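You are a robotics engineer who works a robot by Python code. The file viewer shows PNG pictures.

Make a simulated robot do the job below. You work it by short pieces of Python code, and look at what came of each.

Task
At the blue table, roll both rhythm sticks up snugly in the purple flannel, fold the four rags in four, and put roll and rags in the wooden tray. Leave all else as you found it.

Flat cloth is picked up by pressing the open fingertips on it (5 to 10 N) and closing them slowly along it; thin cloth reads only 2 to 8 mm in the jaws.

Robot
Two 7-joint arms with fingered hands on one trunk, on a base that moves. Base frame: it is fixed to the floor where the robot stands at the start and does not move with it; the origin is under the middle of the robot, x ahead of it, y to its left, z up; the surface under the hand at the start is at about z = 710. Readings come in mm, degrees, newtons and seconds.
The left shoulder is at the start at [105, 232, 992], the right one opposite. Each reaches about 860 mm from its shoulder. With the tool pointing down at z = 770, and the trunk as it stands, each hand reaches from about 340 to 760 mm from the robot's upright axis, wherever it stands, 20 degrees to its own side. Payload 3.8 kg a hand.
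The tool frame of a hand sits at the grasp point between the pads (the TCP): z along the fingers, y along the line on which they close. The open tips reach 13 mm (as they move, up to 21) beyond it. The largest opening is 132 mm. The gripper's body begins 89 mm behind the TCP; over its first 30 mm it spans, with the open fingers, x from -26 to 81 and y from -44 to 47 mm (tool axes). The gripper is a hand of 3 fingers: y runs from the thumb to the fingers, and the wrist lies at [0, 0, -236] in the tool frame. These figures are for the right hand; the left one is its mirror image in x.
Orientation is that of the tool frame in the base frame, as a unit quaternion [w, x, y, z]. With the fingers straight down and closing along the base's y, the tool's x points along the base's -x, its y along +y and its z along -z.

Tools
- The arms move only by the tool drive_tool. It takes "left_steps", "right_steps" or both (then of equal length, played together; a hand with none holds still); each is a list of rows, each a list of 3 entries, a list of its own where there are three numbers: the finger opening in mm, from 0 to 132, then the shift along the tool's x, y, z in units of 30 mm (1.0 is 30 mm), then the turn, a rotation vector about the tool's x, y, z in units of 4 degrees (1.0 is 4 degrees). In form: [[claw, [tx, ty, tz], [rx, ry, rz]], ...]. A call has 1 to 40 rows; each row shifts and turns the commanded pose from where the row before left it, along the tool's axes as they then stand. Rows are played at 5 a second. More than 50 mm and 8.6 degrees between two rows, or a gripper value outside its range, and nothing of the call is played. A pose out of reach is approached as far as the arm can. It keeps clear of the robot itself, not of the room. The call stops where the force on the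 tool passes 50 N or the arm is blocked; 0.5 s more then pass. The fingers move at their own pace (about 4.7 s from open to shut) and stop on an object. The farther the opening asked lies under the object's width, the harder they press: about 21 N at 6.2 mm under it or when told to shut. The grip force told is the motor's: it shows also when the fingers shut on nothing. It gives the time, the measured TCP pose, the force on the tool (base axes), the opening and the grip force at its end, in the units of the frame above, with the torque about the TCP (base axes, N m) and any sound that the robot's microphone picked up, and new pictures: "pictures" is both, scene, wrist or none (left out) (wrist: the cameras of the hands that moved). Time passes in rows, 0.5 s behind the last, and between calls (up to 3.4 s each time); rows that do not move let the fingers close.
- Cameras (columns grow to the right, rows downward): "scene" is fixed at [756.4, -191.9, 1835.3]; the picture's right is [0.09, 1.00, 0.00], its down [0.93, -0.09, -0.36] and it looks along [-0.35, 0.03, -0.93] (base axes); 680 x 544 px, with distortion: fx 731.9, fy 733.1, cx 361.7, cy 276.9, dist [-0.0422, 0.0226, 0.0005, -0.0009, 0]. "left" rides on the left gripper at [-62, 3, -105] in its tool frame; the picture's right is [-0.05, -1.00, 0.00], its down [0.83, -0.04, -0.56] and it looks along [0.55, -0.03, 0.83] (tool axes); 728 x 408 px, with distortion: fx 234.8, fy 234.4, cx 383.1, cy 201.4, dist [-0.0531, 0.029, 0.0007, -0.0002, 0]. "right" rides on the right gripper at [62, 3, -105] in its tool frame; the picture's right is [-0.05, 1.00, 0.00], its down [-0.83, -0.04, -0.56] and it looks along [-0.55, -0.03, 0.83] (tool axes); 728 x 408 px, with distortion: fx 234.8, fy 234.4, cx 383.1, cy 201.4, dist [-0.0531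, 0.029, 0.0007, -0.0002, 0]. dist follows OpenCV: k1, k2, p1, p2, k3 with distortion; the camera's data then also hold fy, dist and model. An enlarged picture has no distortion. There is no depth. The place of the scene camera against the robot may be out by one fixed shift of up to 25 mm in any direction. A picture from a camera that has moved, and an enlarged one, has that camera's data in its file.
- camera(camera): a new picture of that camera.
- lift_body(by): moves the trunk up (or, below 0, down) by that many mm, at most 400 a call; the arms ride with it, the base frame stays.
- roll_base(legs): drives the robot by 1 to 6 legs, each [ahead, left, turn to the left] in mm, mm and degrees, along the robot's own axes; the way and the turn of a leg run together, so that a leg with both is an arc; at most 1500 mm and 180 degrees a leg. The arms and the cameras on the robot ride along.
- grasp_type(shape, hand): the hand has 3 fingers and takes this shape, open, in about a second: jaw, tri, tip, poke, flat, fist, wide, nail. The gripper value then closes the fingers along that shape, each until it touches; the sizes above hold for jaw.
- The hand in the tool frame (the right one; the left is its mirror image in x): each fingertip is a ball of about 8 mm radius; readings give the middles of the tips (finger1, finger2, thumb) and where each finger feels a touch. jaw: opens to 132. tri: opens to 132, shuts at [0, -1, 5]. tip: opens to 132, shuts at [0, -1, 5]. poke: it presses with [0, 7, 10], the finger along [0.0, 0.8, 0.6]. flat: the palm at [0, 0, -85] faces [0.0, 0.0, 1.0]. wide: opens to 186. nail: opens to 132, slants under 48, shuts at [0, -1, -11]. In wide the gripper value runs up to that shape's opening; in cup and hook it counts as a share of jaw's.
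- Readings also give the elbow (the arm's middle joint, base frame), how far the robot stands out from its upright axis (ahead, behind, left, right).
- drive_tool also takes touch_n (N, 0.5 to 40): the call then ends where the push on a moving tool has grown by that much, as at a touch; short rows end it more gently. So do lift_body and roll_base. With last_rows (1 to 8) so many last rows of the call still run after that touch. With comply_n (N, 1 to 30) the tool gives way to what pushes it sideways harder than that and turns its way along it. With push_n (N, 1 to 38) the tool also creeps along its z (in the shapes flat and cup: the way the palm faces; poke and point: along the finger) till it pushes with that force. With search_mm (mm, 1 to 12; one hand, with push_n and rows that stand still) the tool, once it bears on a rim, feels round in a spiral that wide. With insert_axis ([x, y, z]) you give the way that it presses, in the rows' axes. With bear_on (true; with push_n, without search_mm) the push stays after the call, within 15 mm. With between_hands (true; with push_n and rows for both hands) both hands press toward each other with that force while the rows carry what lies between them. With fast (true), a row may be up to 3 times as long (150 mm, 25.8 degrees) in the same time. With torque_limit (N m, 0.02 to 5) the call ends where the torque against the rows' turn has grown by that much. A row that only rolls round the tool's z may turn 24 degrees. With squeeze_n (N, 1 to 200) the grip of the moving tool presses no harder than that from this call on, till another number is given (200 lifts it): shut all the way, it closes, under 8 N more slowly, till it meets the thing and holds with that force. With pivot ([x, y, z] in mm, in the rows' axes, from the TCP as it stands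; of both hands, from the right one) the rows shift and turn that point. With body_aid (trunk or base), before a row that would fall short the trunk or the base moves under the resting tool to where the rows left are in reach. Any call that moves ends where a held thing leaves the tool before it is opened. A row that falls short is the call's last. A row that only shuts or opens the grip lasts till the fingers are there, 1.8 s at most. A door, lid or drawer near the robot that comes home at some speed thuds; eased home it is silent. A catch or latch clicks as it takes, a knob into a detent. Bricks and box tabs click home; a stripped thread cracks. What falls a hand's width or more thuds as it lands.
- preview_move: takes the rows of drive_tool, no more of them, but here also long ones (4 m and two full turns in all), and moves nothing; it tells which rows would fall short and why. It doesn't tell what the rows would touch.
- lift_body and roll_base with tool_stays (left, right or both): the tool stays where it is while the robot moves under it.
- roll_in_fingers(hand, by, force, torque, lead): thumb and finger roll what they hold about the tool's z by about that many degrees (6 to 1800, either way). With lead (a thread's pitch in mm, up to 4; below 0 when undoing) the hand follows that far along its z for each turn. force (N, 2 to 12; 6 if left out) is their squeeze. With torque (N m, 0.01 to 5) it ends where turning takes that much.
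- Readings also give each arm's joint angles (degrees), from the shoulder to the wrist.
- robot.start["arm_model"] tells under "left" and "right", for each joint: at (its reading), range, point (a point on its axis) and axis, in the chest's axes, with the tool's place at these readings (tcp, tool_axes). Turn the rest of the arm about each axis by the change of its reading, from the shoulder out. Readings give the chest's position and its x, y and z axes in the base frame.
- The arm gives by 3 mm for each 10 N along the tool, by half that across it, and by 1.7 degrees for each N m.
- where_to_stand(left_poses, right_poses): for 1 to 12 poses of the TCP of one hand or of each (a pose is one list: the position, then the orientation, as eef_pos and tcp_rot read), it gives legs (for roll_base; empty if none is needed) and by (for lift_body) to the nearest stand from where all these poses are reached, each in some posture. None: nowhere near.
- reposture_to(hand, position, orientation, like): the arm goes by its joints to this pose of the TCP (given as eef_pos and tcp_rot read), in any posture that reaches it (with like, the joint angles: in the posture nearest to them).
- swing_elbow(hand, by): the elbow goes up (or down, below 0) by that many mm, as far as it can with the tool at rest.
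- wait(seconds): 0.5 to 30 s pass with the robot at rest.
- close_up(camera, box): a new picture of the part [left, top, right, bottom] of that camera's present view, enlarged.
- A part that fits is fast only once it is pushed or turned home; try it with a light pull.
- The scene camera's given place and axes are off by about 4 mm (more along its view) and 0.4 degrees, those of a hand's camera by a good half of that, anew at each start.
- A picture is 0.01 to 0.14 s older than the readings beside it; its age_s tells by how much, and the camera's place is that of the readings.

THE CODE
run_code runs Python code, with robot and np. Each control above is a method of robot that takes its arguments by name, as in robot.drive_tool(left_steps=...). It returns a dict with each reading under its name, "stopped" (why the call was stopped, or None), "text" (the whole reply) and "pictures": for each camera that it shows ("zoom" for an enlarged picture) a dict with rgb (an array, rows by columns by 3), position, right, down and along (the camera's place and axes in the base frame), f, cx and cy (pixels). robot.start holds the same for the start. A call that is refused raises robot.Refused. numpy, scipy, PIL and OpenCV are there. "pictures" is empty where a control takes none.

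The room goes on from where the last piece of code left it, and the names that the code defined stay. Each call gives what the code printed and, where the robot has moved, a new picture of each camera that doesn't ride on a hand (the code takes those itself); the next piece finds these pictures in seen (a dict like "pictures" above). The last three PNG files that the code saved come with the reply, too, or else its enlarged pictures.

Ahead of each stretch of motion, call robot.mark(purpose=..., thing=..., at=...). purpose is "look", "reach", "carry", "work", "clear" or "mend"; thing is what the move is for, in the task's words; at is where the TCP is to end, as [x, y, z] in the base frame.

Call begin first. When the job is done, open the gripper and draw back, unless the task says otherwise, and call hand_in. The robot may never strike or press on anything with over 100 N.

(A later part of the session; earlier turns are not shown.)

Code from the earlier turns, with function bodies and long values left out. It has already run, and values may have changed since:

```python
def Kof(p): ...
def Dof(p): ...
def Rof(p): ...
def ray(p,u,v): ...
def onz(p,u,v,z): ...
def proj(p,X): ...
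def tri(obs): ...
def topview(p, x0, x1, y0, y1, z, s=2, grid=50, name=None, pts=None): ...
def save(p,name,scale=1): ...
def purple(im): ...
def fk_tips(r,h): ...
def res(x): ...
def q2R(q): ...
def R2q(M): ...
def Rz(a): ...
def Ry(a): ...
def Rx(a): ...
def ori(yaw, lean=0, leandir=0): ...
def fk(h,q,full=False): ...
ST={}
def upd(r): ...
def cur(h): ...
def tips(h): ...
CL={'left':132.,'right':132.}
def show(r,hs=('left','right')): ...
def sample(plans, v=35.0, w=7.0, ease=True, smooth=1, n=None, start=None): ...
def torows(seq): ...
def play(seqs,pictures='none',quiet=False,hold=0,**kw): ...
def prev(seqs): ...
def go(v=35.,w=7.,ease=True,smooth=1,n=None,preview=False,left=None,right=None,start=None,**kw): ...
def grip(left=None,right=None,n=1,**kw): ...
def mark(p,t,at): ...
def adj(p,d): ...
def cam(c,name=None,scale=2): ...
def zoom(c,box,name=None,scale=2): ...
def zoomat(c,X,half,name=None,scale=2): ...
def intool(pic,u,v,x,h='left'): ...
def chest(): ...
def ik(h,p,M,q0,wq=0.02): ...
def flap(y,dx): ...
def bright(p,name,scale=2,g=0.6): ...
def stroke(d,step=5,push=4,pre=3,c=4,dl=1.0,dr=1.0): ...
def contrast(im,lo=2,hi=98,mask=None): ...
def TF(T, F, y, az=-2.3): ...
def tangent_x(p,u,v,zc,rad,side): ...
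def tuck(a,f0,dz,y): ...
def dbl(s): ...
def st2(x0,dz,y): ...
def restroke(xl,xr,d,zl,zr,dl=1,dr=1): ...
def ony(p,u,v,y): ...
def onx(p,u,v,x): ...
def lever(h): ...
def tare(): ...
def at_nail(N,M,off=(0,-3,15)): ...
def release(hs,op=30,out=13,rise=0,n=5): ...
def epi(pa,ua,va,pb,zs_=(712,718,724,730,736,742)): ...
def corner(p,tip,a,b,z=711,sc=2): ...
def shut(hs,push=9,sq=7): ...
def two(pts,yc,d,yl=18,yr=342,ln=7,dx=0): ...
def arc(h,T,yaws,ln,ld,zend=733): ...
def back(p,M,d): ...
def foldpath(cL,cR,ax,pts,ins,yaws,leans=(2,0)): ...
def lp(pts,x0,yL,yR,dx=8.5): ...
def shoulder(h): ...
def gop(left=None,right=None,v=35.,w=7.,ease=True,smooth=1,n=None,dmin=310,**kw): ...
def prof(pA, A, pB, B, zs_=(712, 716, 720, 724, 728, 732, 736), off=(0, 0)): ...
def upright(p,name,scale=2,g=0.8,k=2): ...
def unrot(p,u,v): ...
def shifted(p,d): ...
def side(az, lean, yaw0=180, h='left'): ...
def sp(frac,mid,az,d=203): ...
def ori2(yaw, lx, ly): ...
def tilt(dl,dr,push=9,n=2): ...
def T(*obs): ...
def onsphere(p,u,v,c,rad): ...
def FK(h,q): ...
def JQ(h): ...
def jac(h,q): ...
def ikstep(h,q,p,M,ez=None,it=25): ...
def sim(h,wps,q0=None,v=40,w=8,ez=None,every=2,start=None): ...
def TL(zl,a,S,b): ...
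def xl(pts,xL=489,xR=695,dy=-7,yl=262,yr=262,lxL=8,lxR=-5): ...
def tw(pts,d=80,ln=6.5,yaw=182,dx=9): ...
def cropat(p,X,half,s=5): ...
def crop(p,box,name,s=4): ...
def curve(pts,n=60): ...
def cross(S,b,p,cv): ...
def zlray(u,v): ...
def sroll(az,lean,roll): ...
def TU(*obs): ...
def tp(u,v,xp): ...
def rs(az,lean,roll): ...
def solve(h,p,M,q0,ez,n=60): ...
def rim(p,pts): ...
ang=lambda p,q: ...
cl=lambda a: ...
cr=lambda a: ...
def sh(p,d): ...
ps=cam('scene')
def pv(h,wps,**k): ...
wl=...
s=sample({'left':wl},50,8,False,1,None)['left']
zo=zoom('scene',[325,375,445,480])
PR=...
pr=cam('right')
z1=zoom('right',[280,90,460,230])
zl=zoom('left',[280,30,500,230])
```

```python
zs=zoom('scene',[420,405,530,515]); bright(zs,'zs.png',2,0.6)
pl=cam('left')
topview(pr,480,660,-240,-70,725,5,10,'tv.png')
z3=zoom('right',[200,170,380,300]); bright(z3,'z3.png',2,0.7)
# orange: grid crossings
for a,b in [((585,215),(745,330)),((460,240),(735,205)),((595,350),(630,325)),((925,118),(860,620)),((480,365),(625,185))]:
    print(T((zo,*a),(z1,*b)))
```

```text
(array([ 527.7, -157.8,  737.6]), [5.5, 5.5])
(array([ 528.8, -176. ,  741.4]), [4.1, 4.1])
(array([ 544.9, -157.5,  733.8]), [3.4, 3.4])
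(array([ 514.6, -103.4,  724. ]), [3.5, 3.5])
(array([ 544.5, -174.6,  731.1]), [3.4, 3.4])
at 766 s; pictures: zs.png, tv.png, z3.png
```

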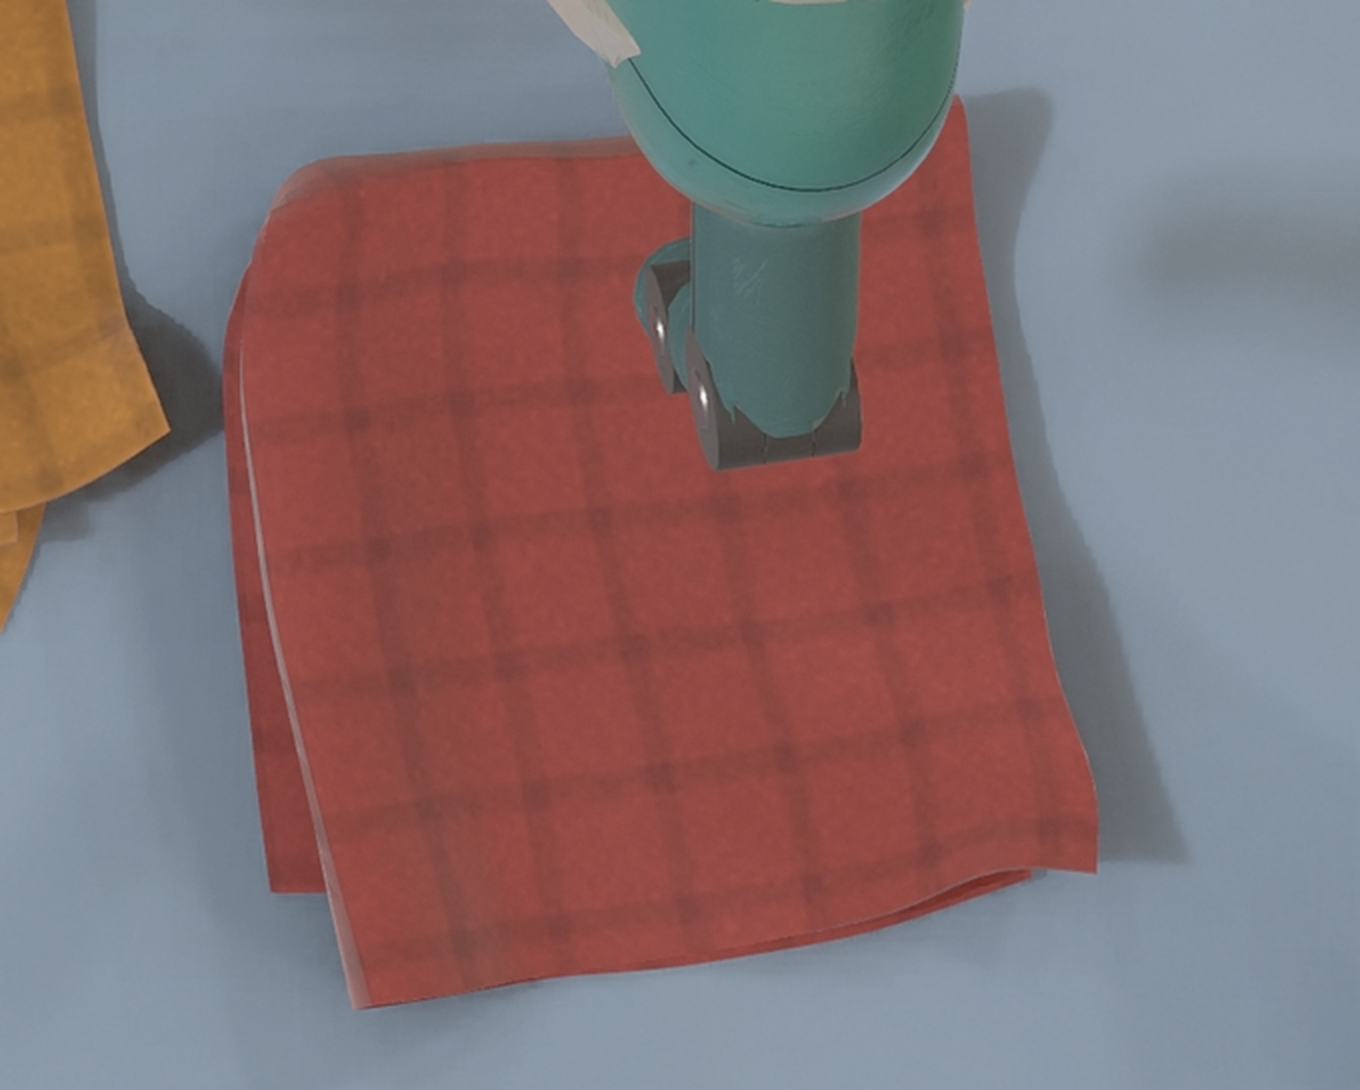

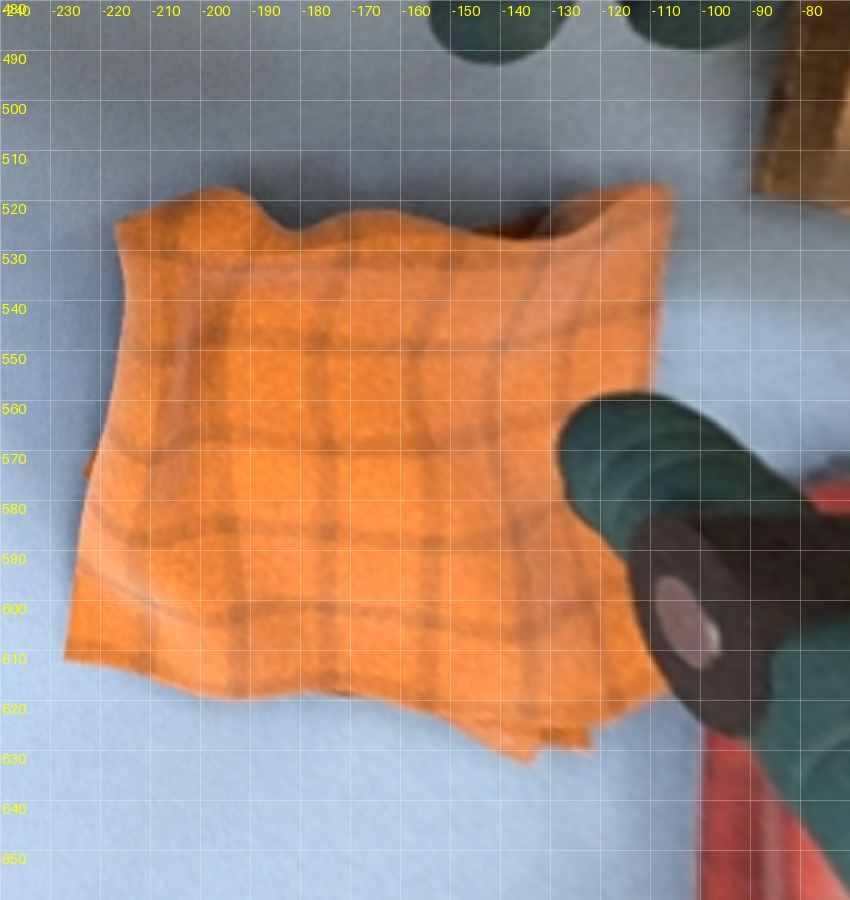

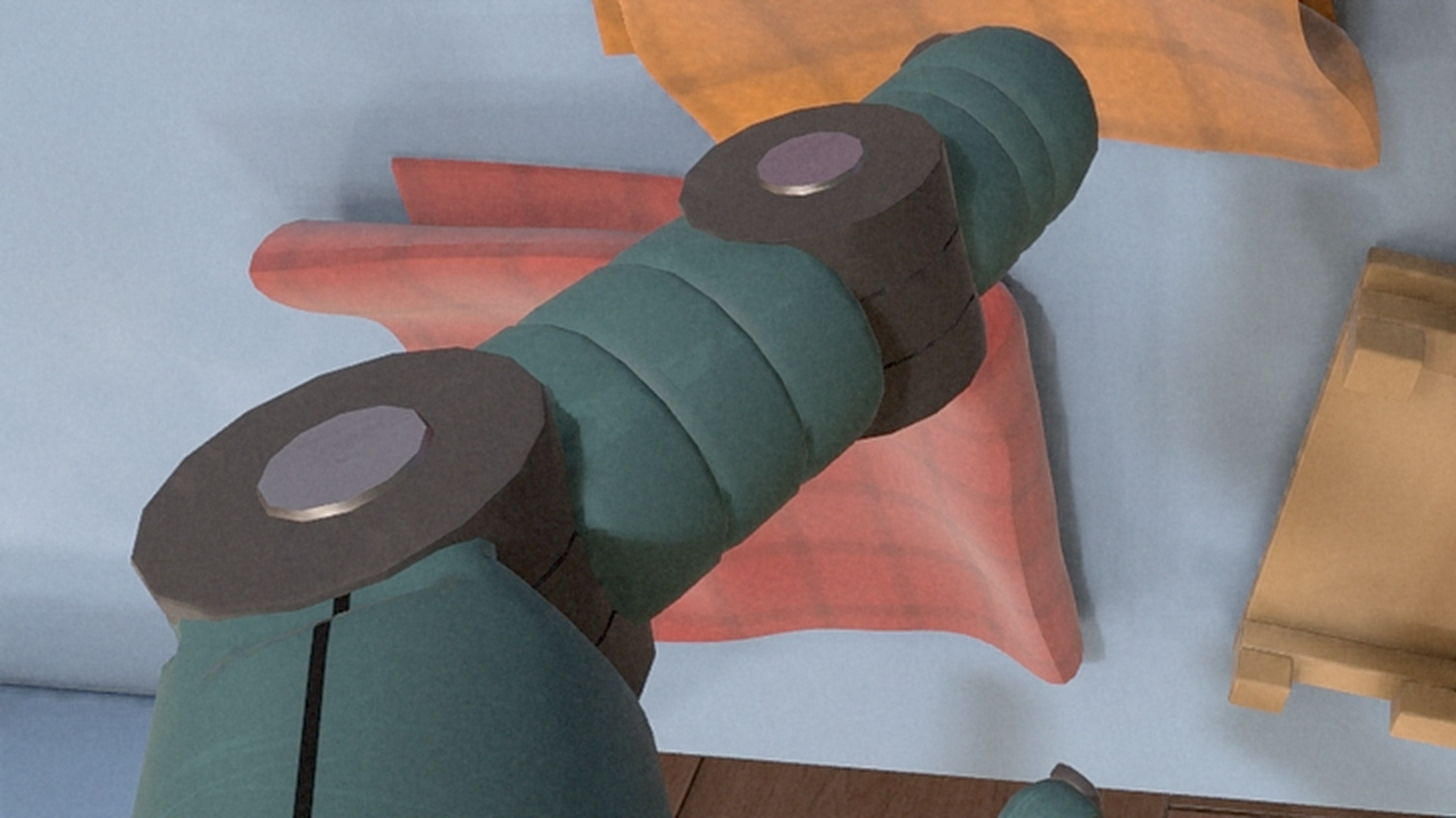

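```python
for a,b in [((570,265),(720,483)),((562,160),(637,483)),((960,97),(638,99)),((585,390),(805,480)),((1097,872),(1313,172)),((455,272),(712,570))]:
    print(T((zs,*a),(zl,*b)))
for z in (720,725,730): print([onz(zl,u/2,v/2,z).round(1) for u,v in [(636,110),(625,385),(612,600),(680,705)]])
print('rack',[onz(pl,u/2,v/2,z).round() for u,v,z in [(640,88,716),(606,300,716),(632,135,740)]])
```

```text
(array([589.2, -28. , 725.3]), [0.1, 0.1])
(array([573.2, -27.4, 728.3]), [0.5, 0.5])
(array([570. ,  35.3, 726.2]), [0.2, 0.2])
(array([607.5, -28. , 720.9]), [0.0, 0.0])
(array([685.6,  34.8, 729.4]), [0.4, 0.4])
(array([588.9, -45.9, 727.9]), [0.2, 0.2])
[array([569.8,  33.5, 720. ]), array([569.8, -11.3, 720. ]), array([568.9, -57.8, 720. ]), array([585.9, -85.2, 720. ])]
[array([569.7,  33.7, 725. ]), array([569.7,  -9.9, 725. ]), array([568.8, -55.2, 725. ]), array([585.3, -81.8, 725. ])]
[array([569.5,  33.8, 730. ]), array([569.6,  -8.6, 730. ]), array([568.7, -52.5, 730. ]), array([584.7, -78.4, 730. ])]
rack [array([538.,  38., 716.]), array([520., -38., 716.]), array([539.,  26., 740.])]
at 766 s; pictures: none, as the robot has not moved
```

```python
mark('reach','red and orange rags, at their folds',[581,-22,726])
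PL=[((581,-22,765),ori2(180,-1,0),32,25),((581,-22,727),ori2(180,-2,0),32,12)]
PR=[((533,-164,765),ori2(180,0,2),32,25),((533,-164,728),ori2(180,-1.5,0),32,12)]
r=gop(left=PL,right=PR)
tare()
r=grip(32,32,n=4,push_n=5,squeeze_n=12)
print(lever('left'),'|',lever('right'))
z1=zoom('right',[270,100,490,260]); bright(z1,'z1.png',2,0.7)
zl=zoom('left',[280,100,500,260]); bright(zl,'zl.png',2,0.7)
```

```text
t 767.4 stopped: None
  left [580.8 -21.7 726.7] yaw -179.7 z [-0.04 -0.   -1.  ] F [0.5, -0.1, 0.1] gap 30.4 gf 0.1 q [79, 79, -84, 112, 79, -63, -126]
  right [ 532.9 -164.5  727.4] yaw -179.8 z [-0.02  0.   -1.  ] F [-0.1, -0.2, 0.9] gap 32.6 gf 0.2 q [94, 3, -80, 75, -108, 83, 92]
  | left joints allow a turn about the tool's z of: [40.0, -300.0]
  | right joints allow a turn about the tool's z of: [110.0, -260.0]
  | stops so far: 2
t 768.5 stopped: None
  left [581.6 -21.7 724.8] yaw -179.7 z [-0.03 -0.   -1.  ] F [0.8, 0.8, 5.1] gap 30.8 gf 0.0 q [78, 79, -84, 112, 79, -63, -126]
  right [ 533.3 -163.9  724.9] yaw -180.0 z [-0.02  0.   -1.  ] F [0.7, -1.5, 5.4] gap 33.0 gf 0.0 q [94, 3, -80, 74, -108, 82, 92]
  | left_mean force: [0.69, 0.39, 3.3]
  | right_mean force: [0.06, -0.42, 2.01]
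  | left joints allow a turn about the tool's z of: [40.0, -300.0]
  | right joints allow a turn about the tool's z of: [110.0, -260.0]
  | stops so far: 2
Fz 5.1 lever y -31 x 0 | Fz 5.4 lever y -20 x 2
at 768 s; pictures: scene, z1.png, zl.png
```

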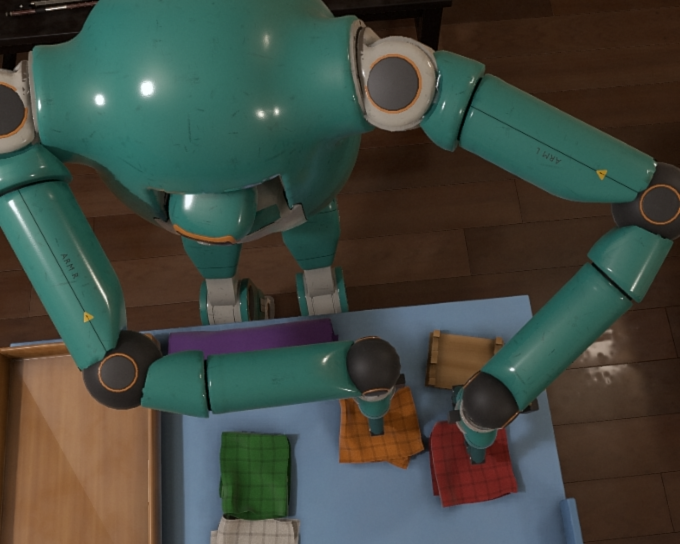

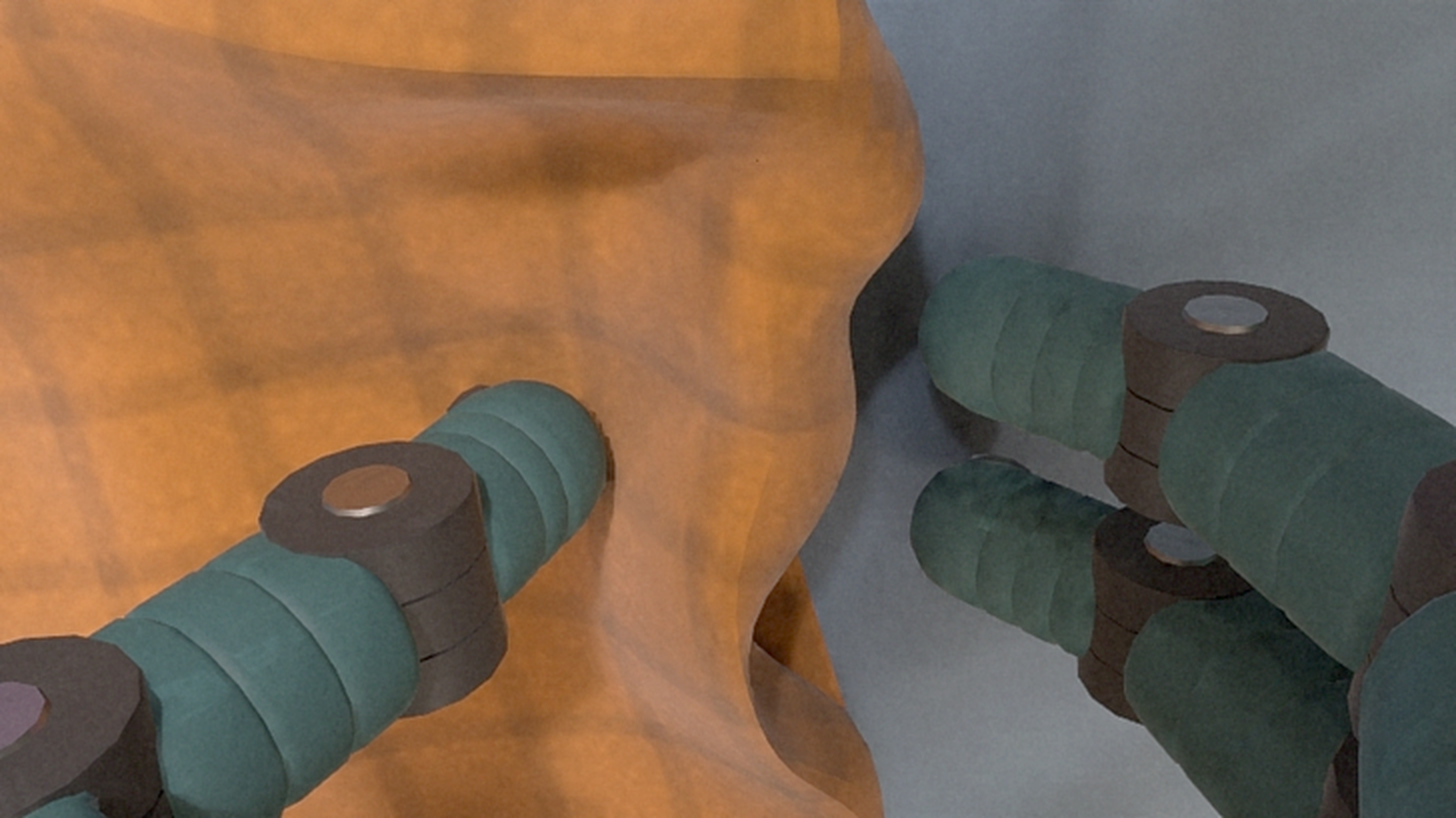

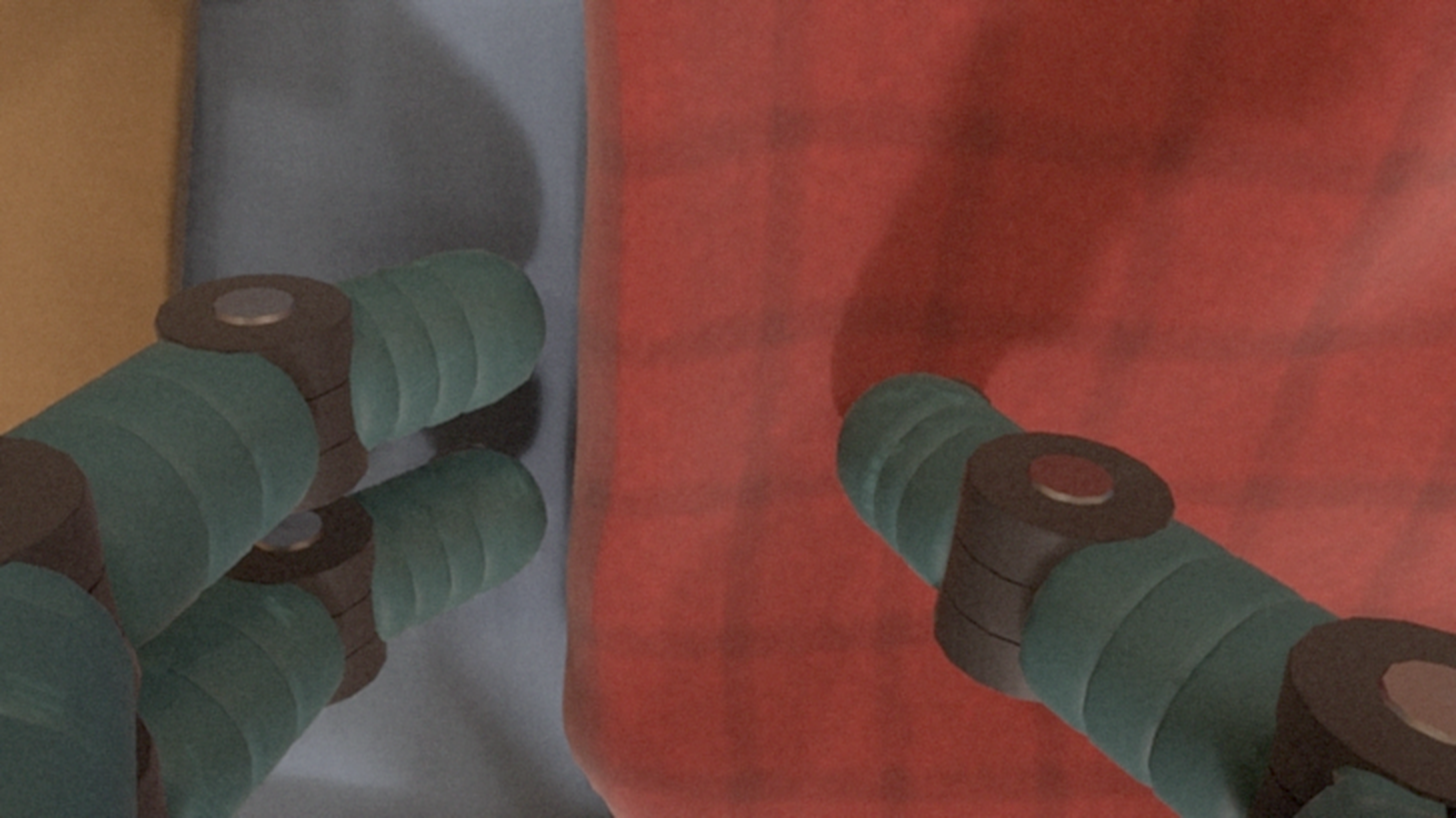

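```python
mark('work','red and orange rags, pinch the folds',[581,-22,725])
rowsL=[[32,[0,0,0],[1.0,0,0]]]+[[0,[0,0,0],[0,0,0]]]*3
rowsR=[[32,[0,0,0],[0.75,0,0]]]+[[0,[0,0,0],[0,0,0]]]*3
r=upd(robot.drive_tool(left_steps=rowsL,right_steps=rowsR,push_n=5,squeeze_n=12)); CL['left']=0; CL['right']=0; show(r,['left','right'])
z1=zoom('right',[270,100,490,260]); bright(z1,'z1.png',2,0.7)
zl=zoom('left',[280,100,500,260]); bright(zl,'zl.png',2,0.7)
zs=zoom('scene',[325,370,530,520]); bright(zs,'zs.png',2,0.6)
```

```text
t 771.2 stopped: None
  left [580.5 -22.2 724.8] yaw -179.5 z [ 0.04  0.   -1.  ] F [-0.1, 0.4, 4.2] gap 0.0 gf 11.3 q [77, 81, -84, 116, 73, -61, -121]
  right [ 532.2 -163.8  725.8] yaw -180.0 z [ 0.02 -0.   -1.  ] F [-1.2, 0.1, 4.8] gap 0.0 gf 11.7 q [94, 3, -81, 76, -111, 82, 94]
  | left_mean force: [-0.49, -0.11, 3.74]
  | left_touch: [[-10.5, 4.1, 15.9], -, -]
  | right_mean force: [-1.06, 0.01, 4.85]
  | left joints allow a turn about the tool's z of: [50.0, -300.0]
  | right joints allow a turn about the tool's z of: [100.0, -270.0]
  | stops so far: 2
at 771 s; pictures: scene, z1.png, zl.png, zs.png
```

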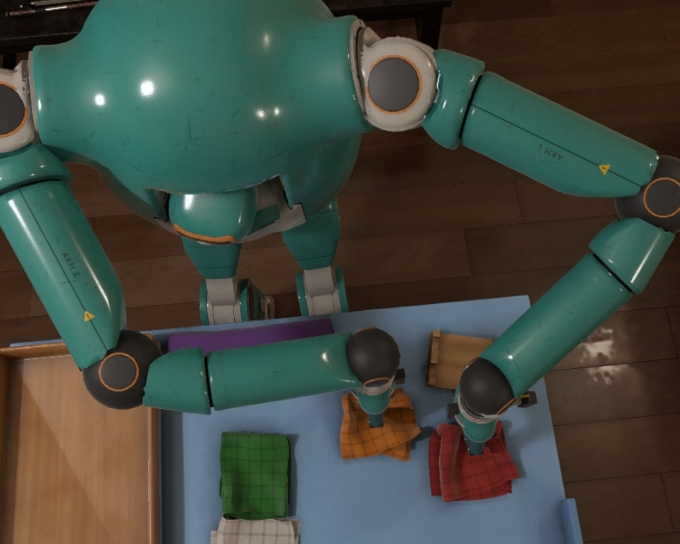

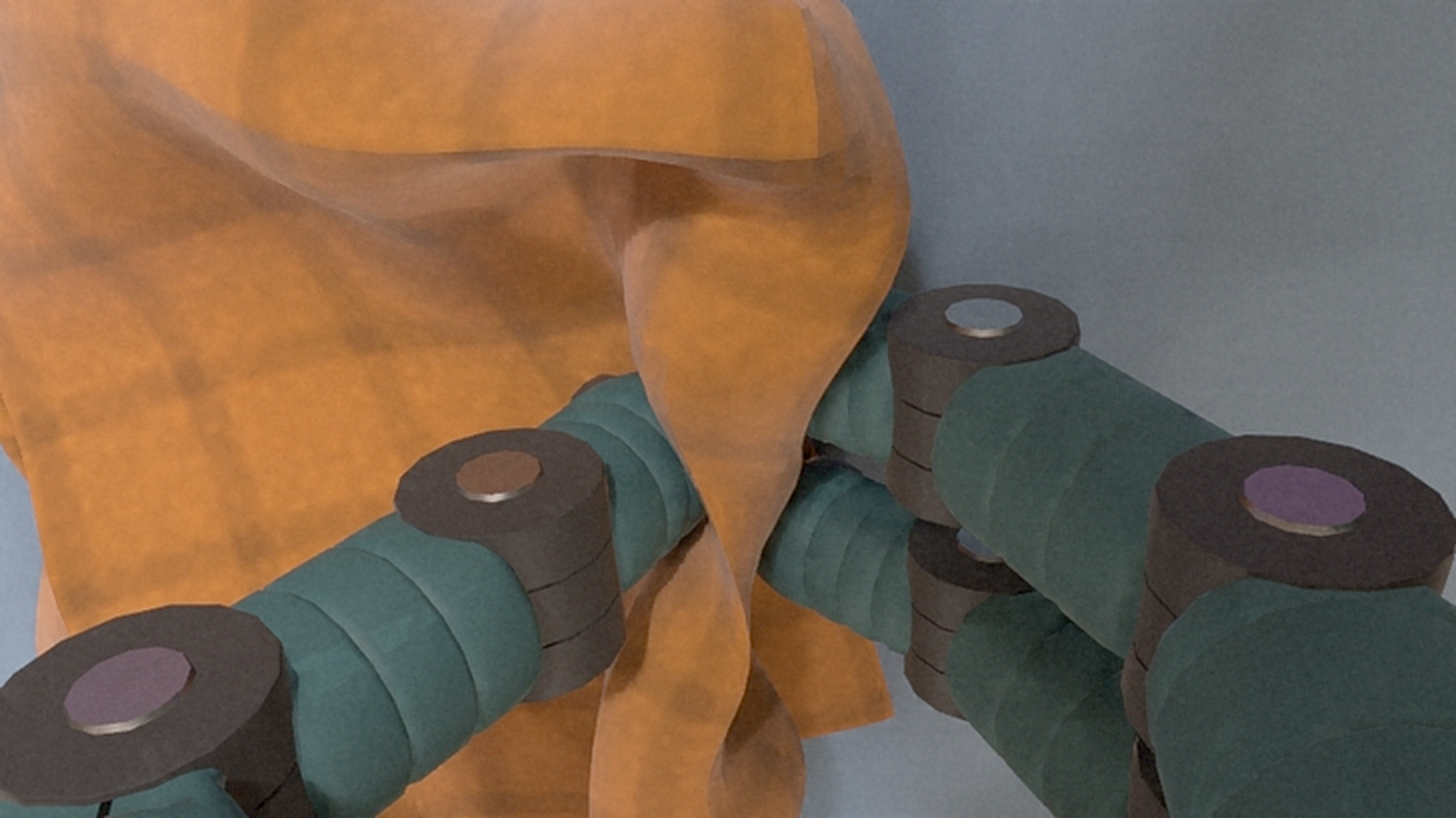

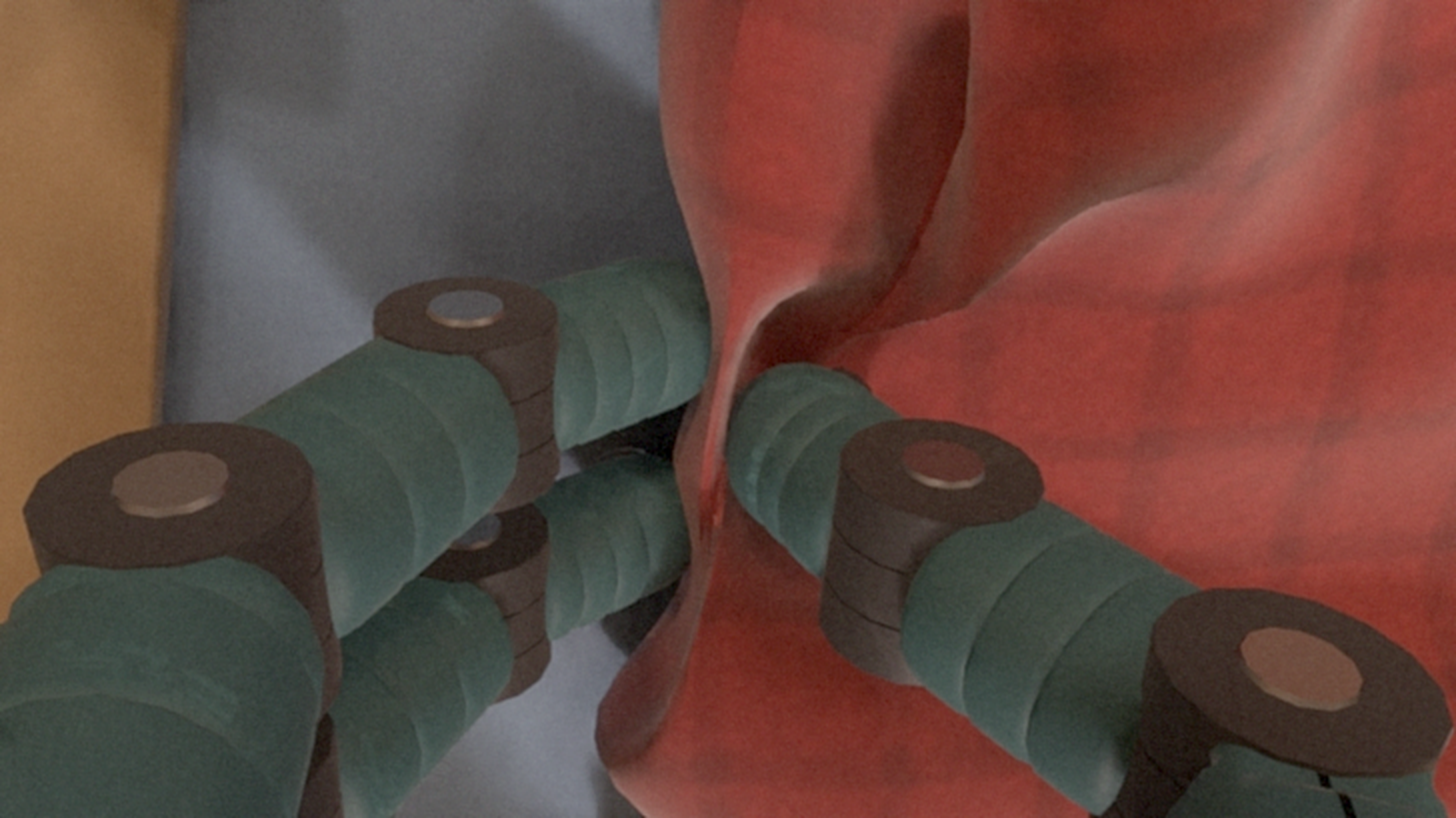

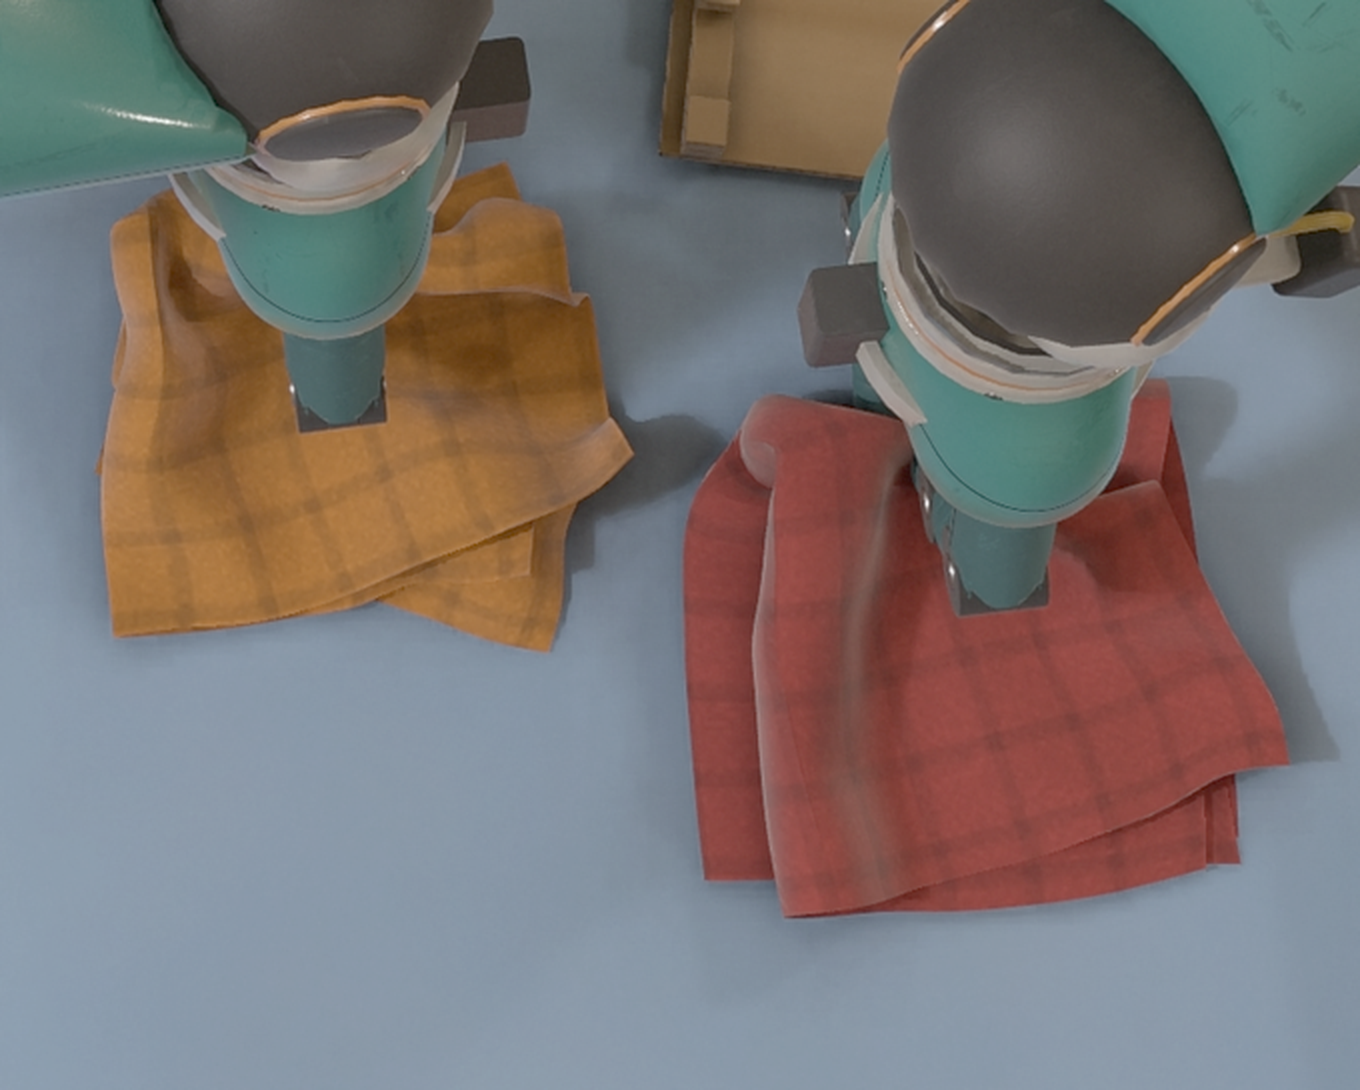

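```python
mark('carry','red and orange rags',[600,-22,775])
PL=[((584,-22,750),ori2(180,6,0),0,20),((600,-22,775),ori2(180,12,0),0,25)]
PR=[((536,-164,750),ori2(180,6,2),0,20),((552,-164,775),ori2(180,12,3),0,25)]
r=gop(left=PL,right=PR)
pr=cam('right'); bright(pr,'r.png',2,0.7); pl=cam('left'); bright(pl,'l.png',2,0.7)
zs=zoom('scene',[325,370,530,520]); bright(zs,'zs.png',2,0.6)
```

```text
t 772.9 stopped: None
  left [600.4 -21.8 772.6] yaw -179.9 z [ 0.21 -0.01 -0.98] F [0.3, -0.4, -0.2] gap 0.0 gf 11.6 q [79, 87, -80, 124, 67, -59, -116]
  right [ 552.9 -164.8  773.3] yaw 179.8 z [ 0.21  0.05 -0.98] F [-0.3, -0.2, 0.0] gap 0.0 gf 12.2 q [99, 7, -81, 88, -118, 84, 103]
  | left joints allow a turn about the tool's z of: [60.0, -330.0]
  | right joints allow a turn about the tool's z of: [100.0, -280.0]
  | stops so far: 2
  err left [ 0.4  0.2 -2.4] 0.4
  err right [ 0.9 -0.8 -1.7] 0.3
at 773 s; pictures: scene, r.png, l.png, zs.png
```

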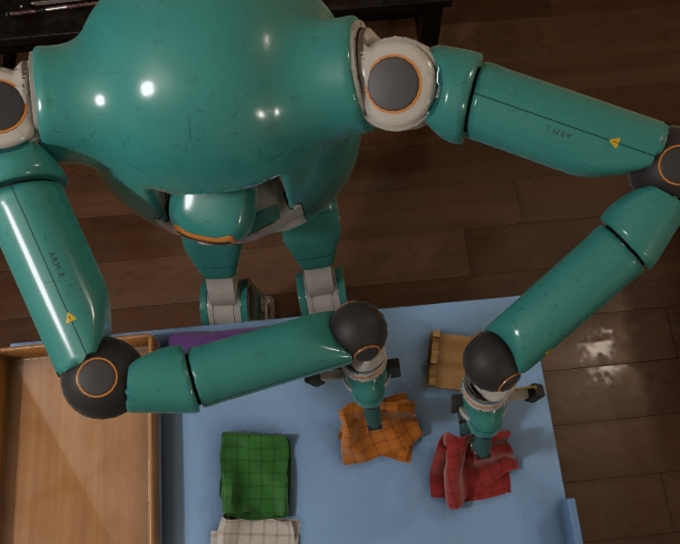

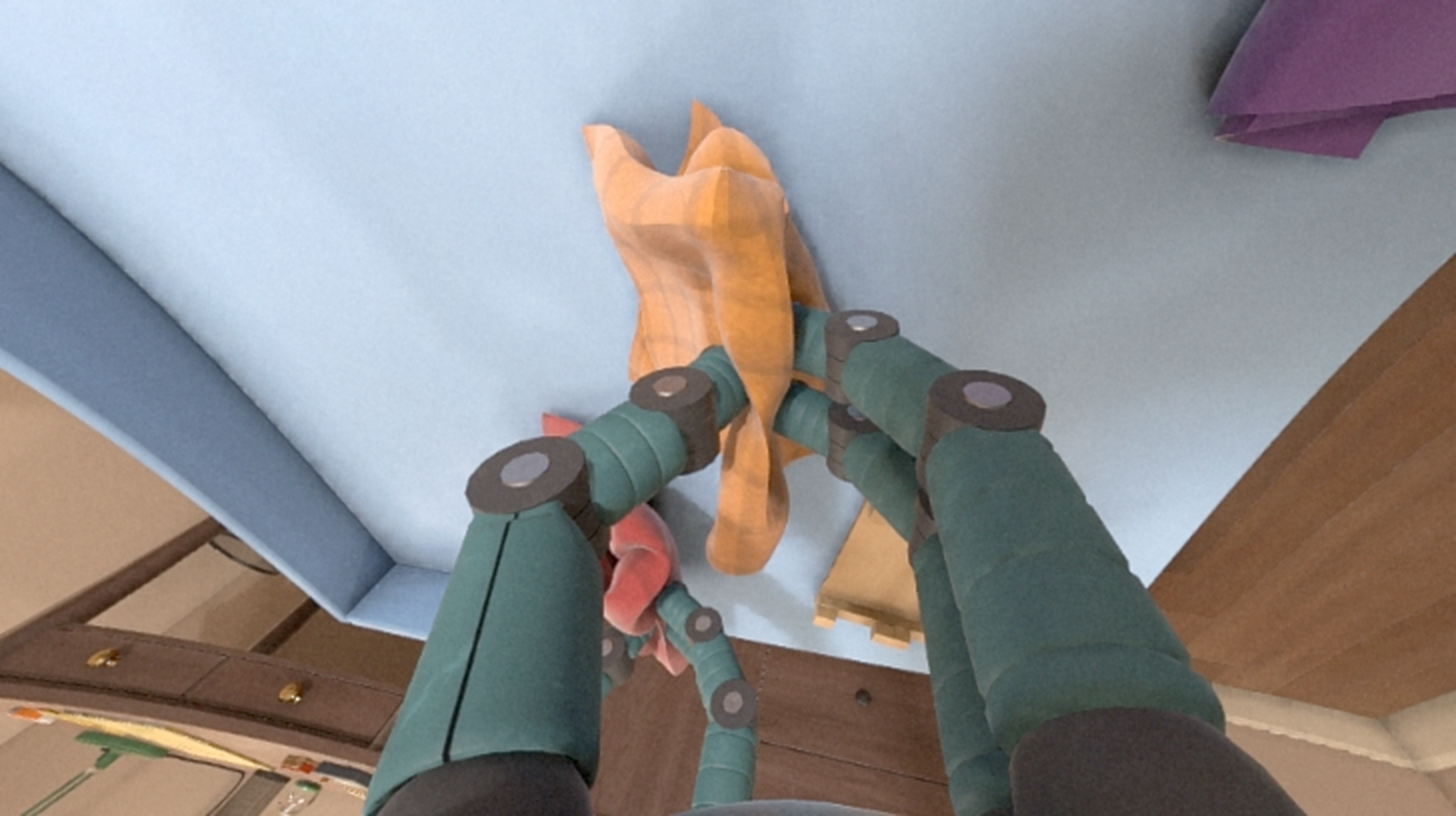

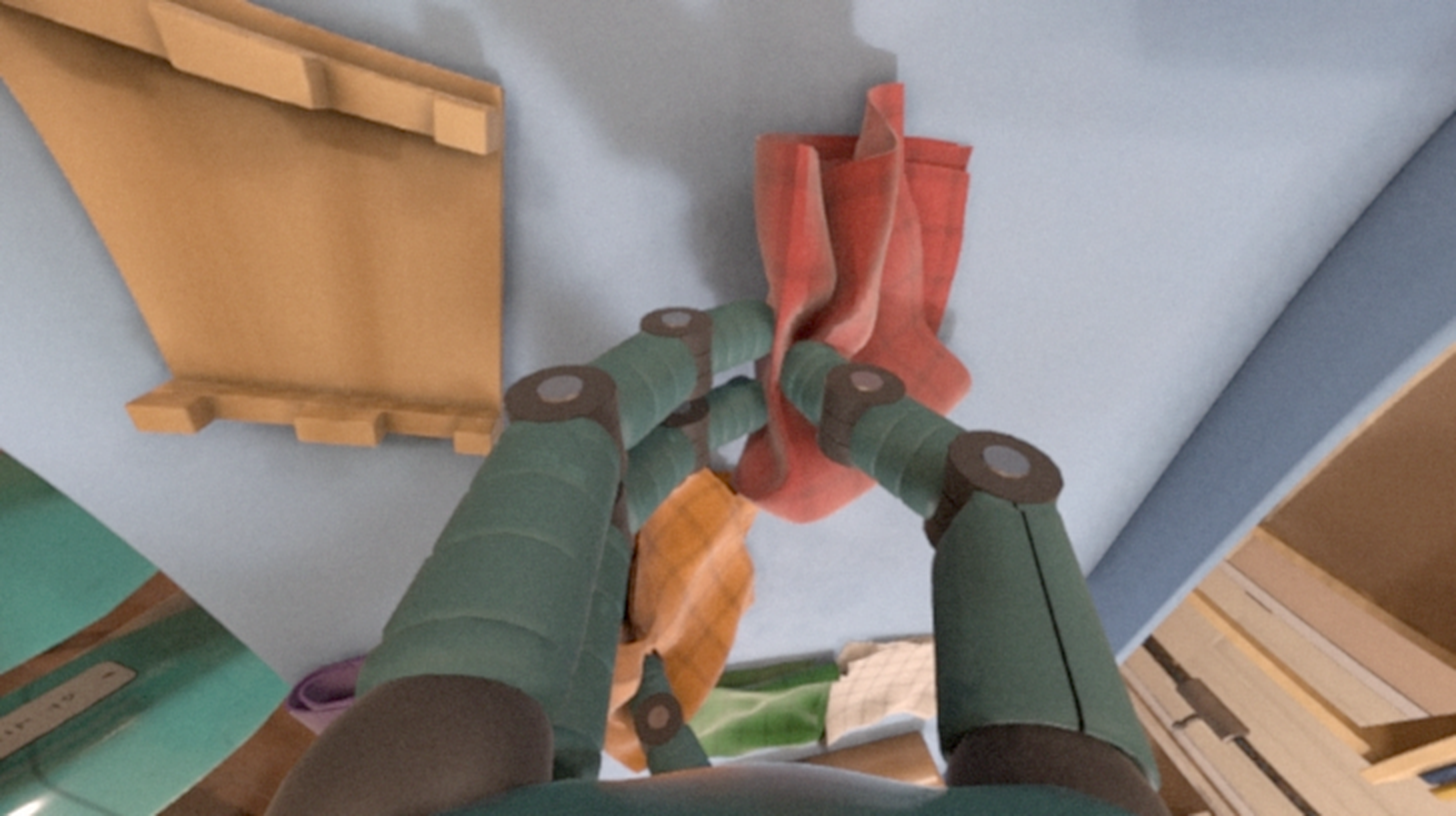

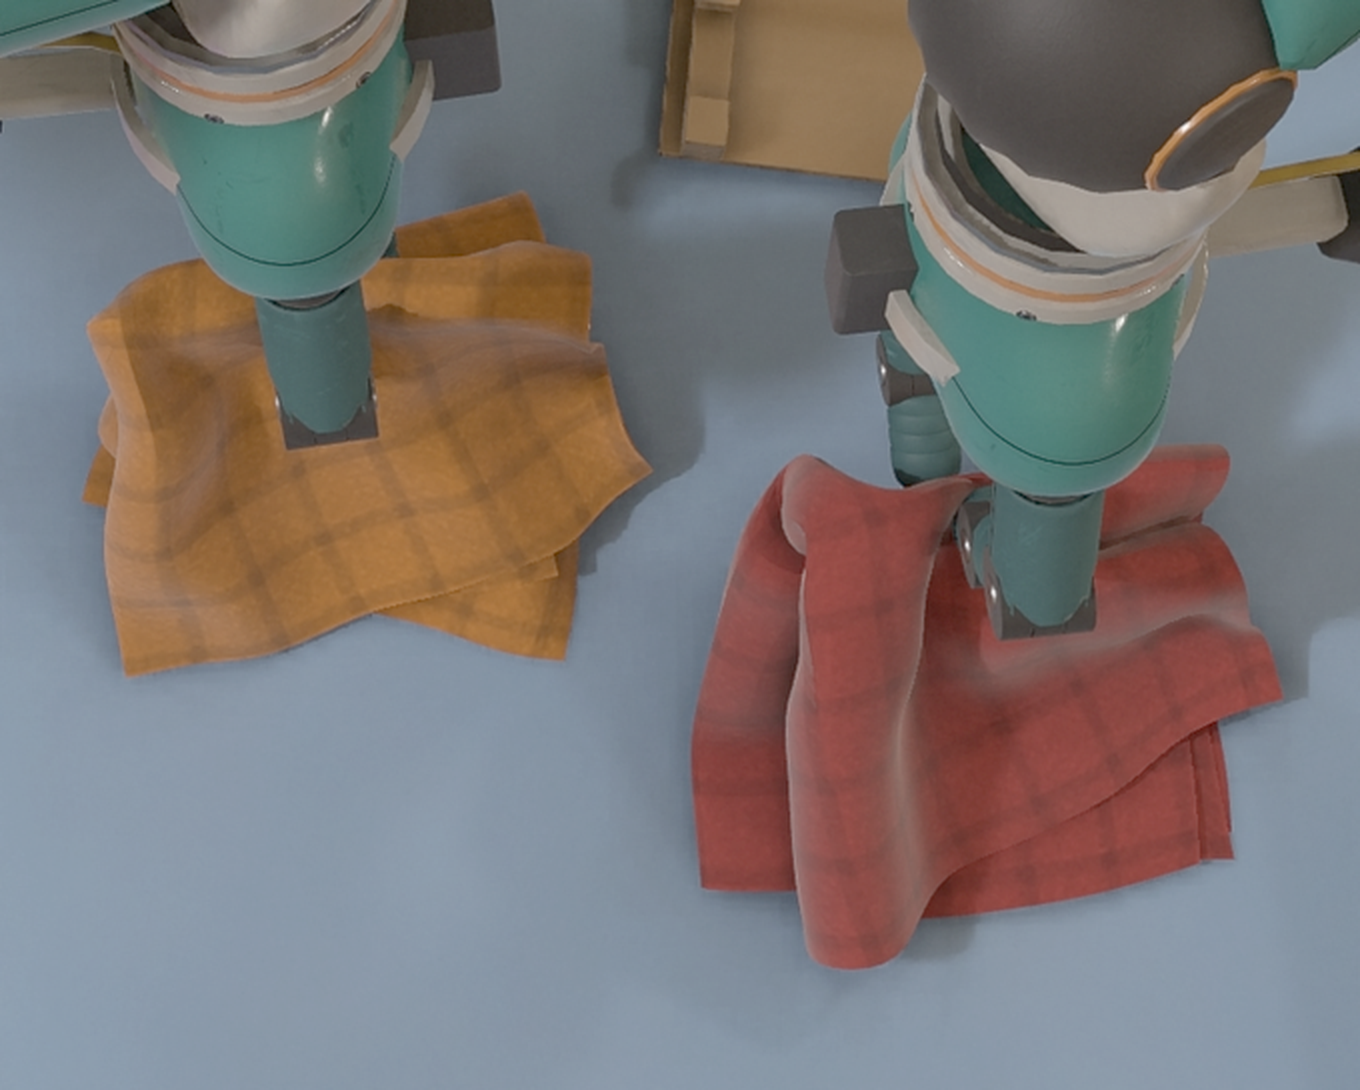

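```python
a=zoom('left',[350,30,510,190]); bright(a,'a.png',2,0.6)
b=zoom('left',[270,215,410,395]); bright(b,'b.png',2,0.6)
c=zoom('right',[280,40,440,300]); bright(c,'c.png',2,0.8)
```

```text
at 773 s; pictures: a.png, b.png, c.png
```

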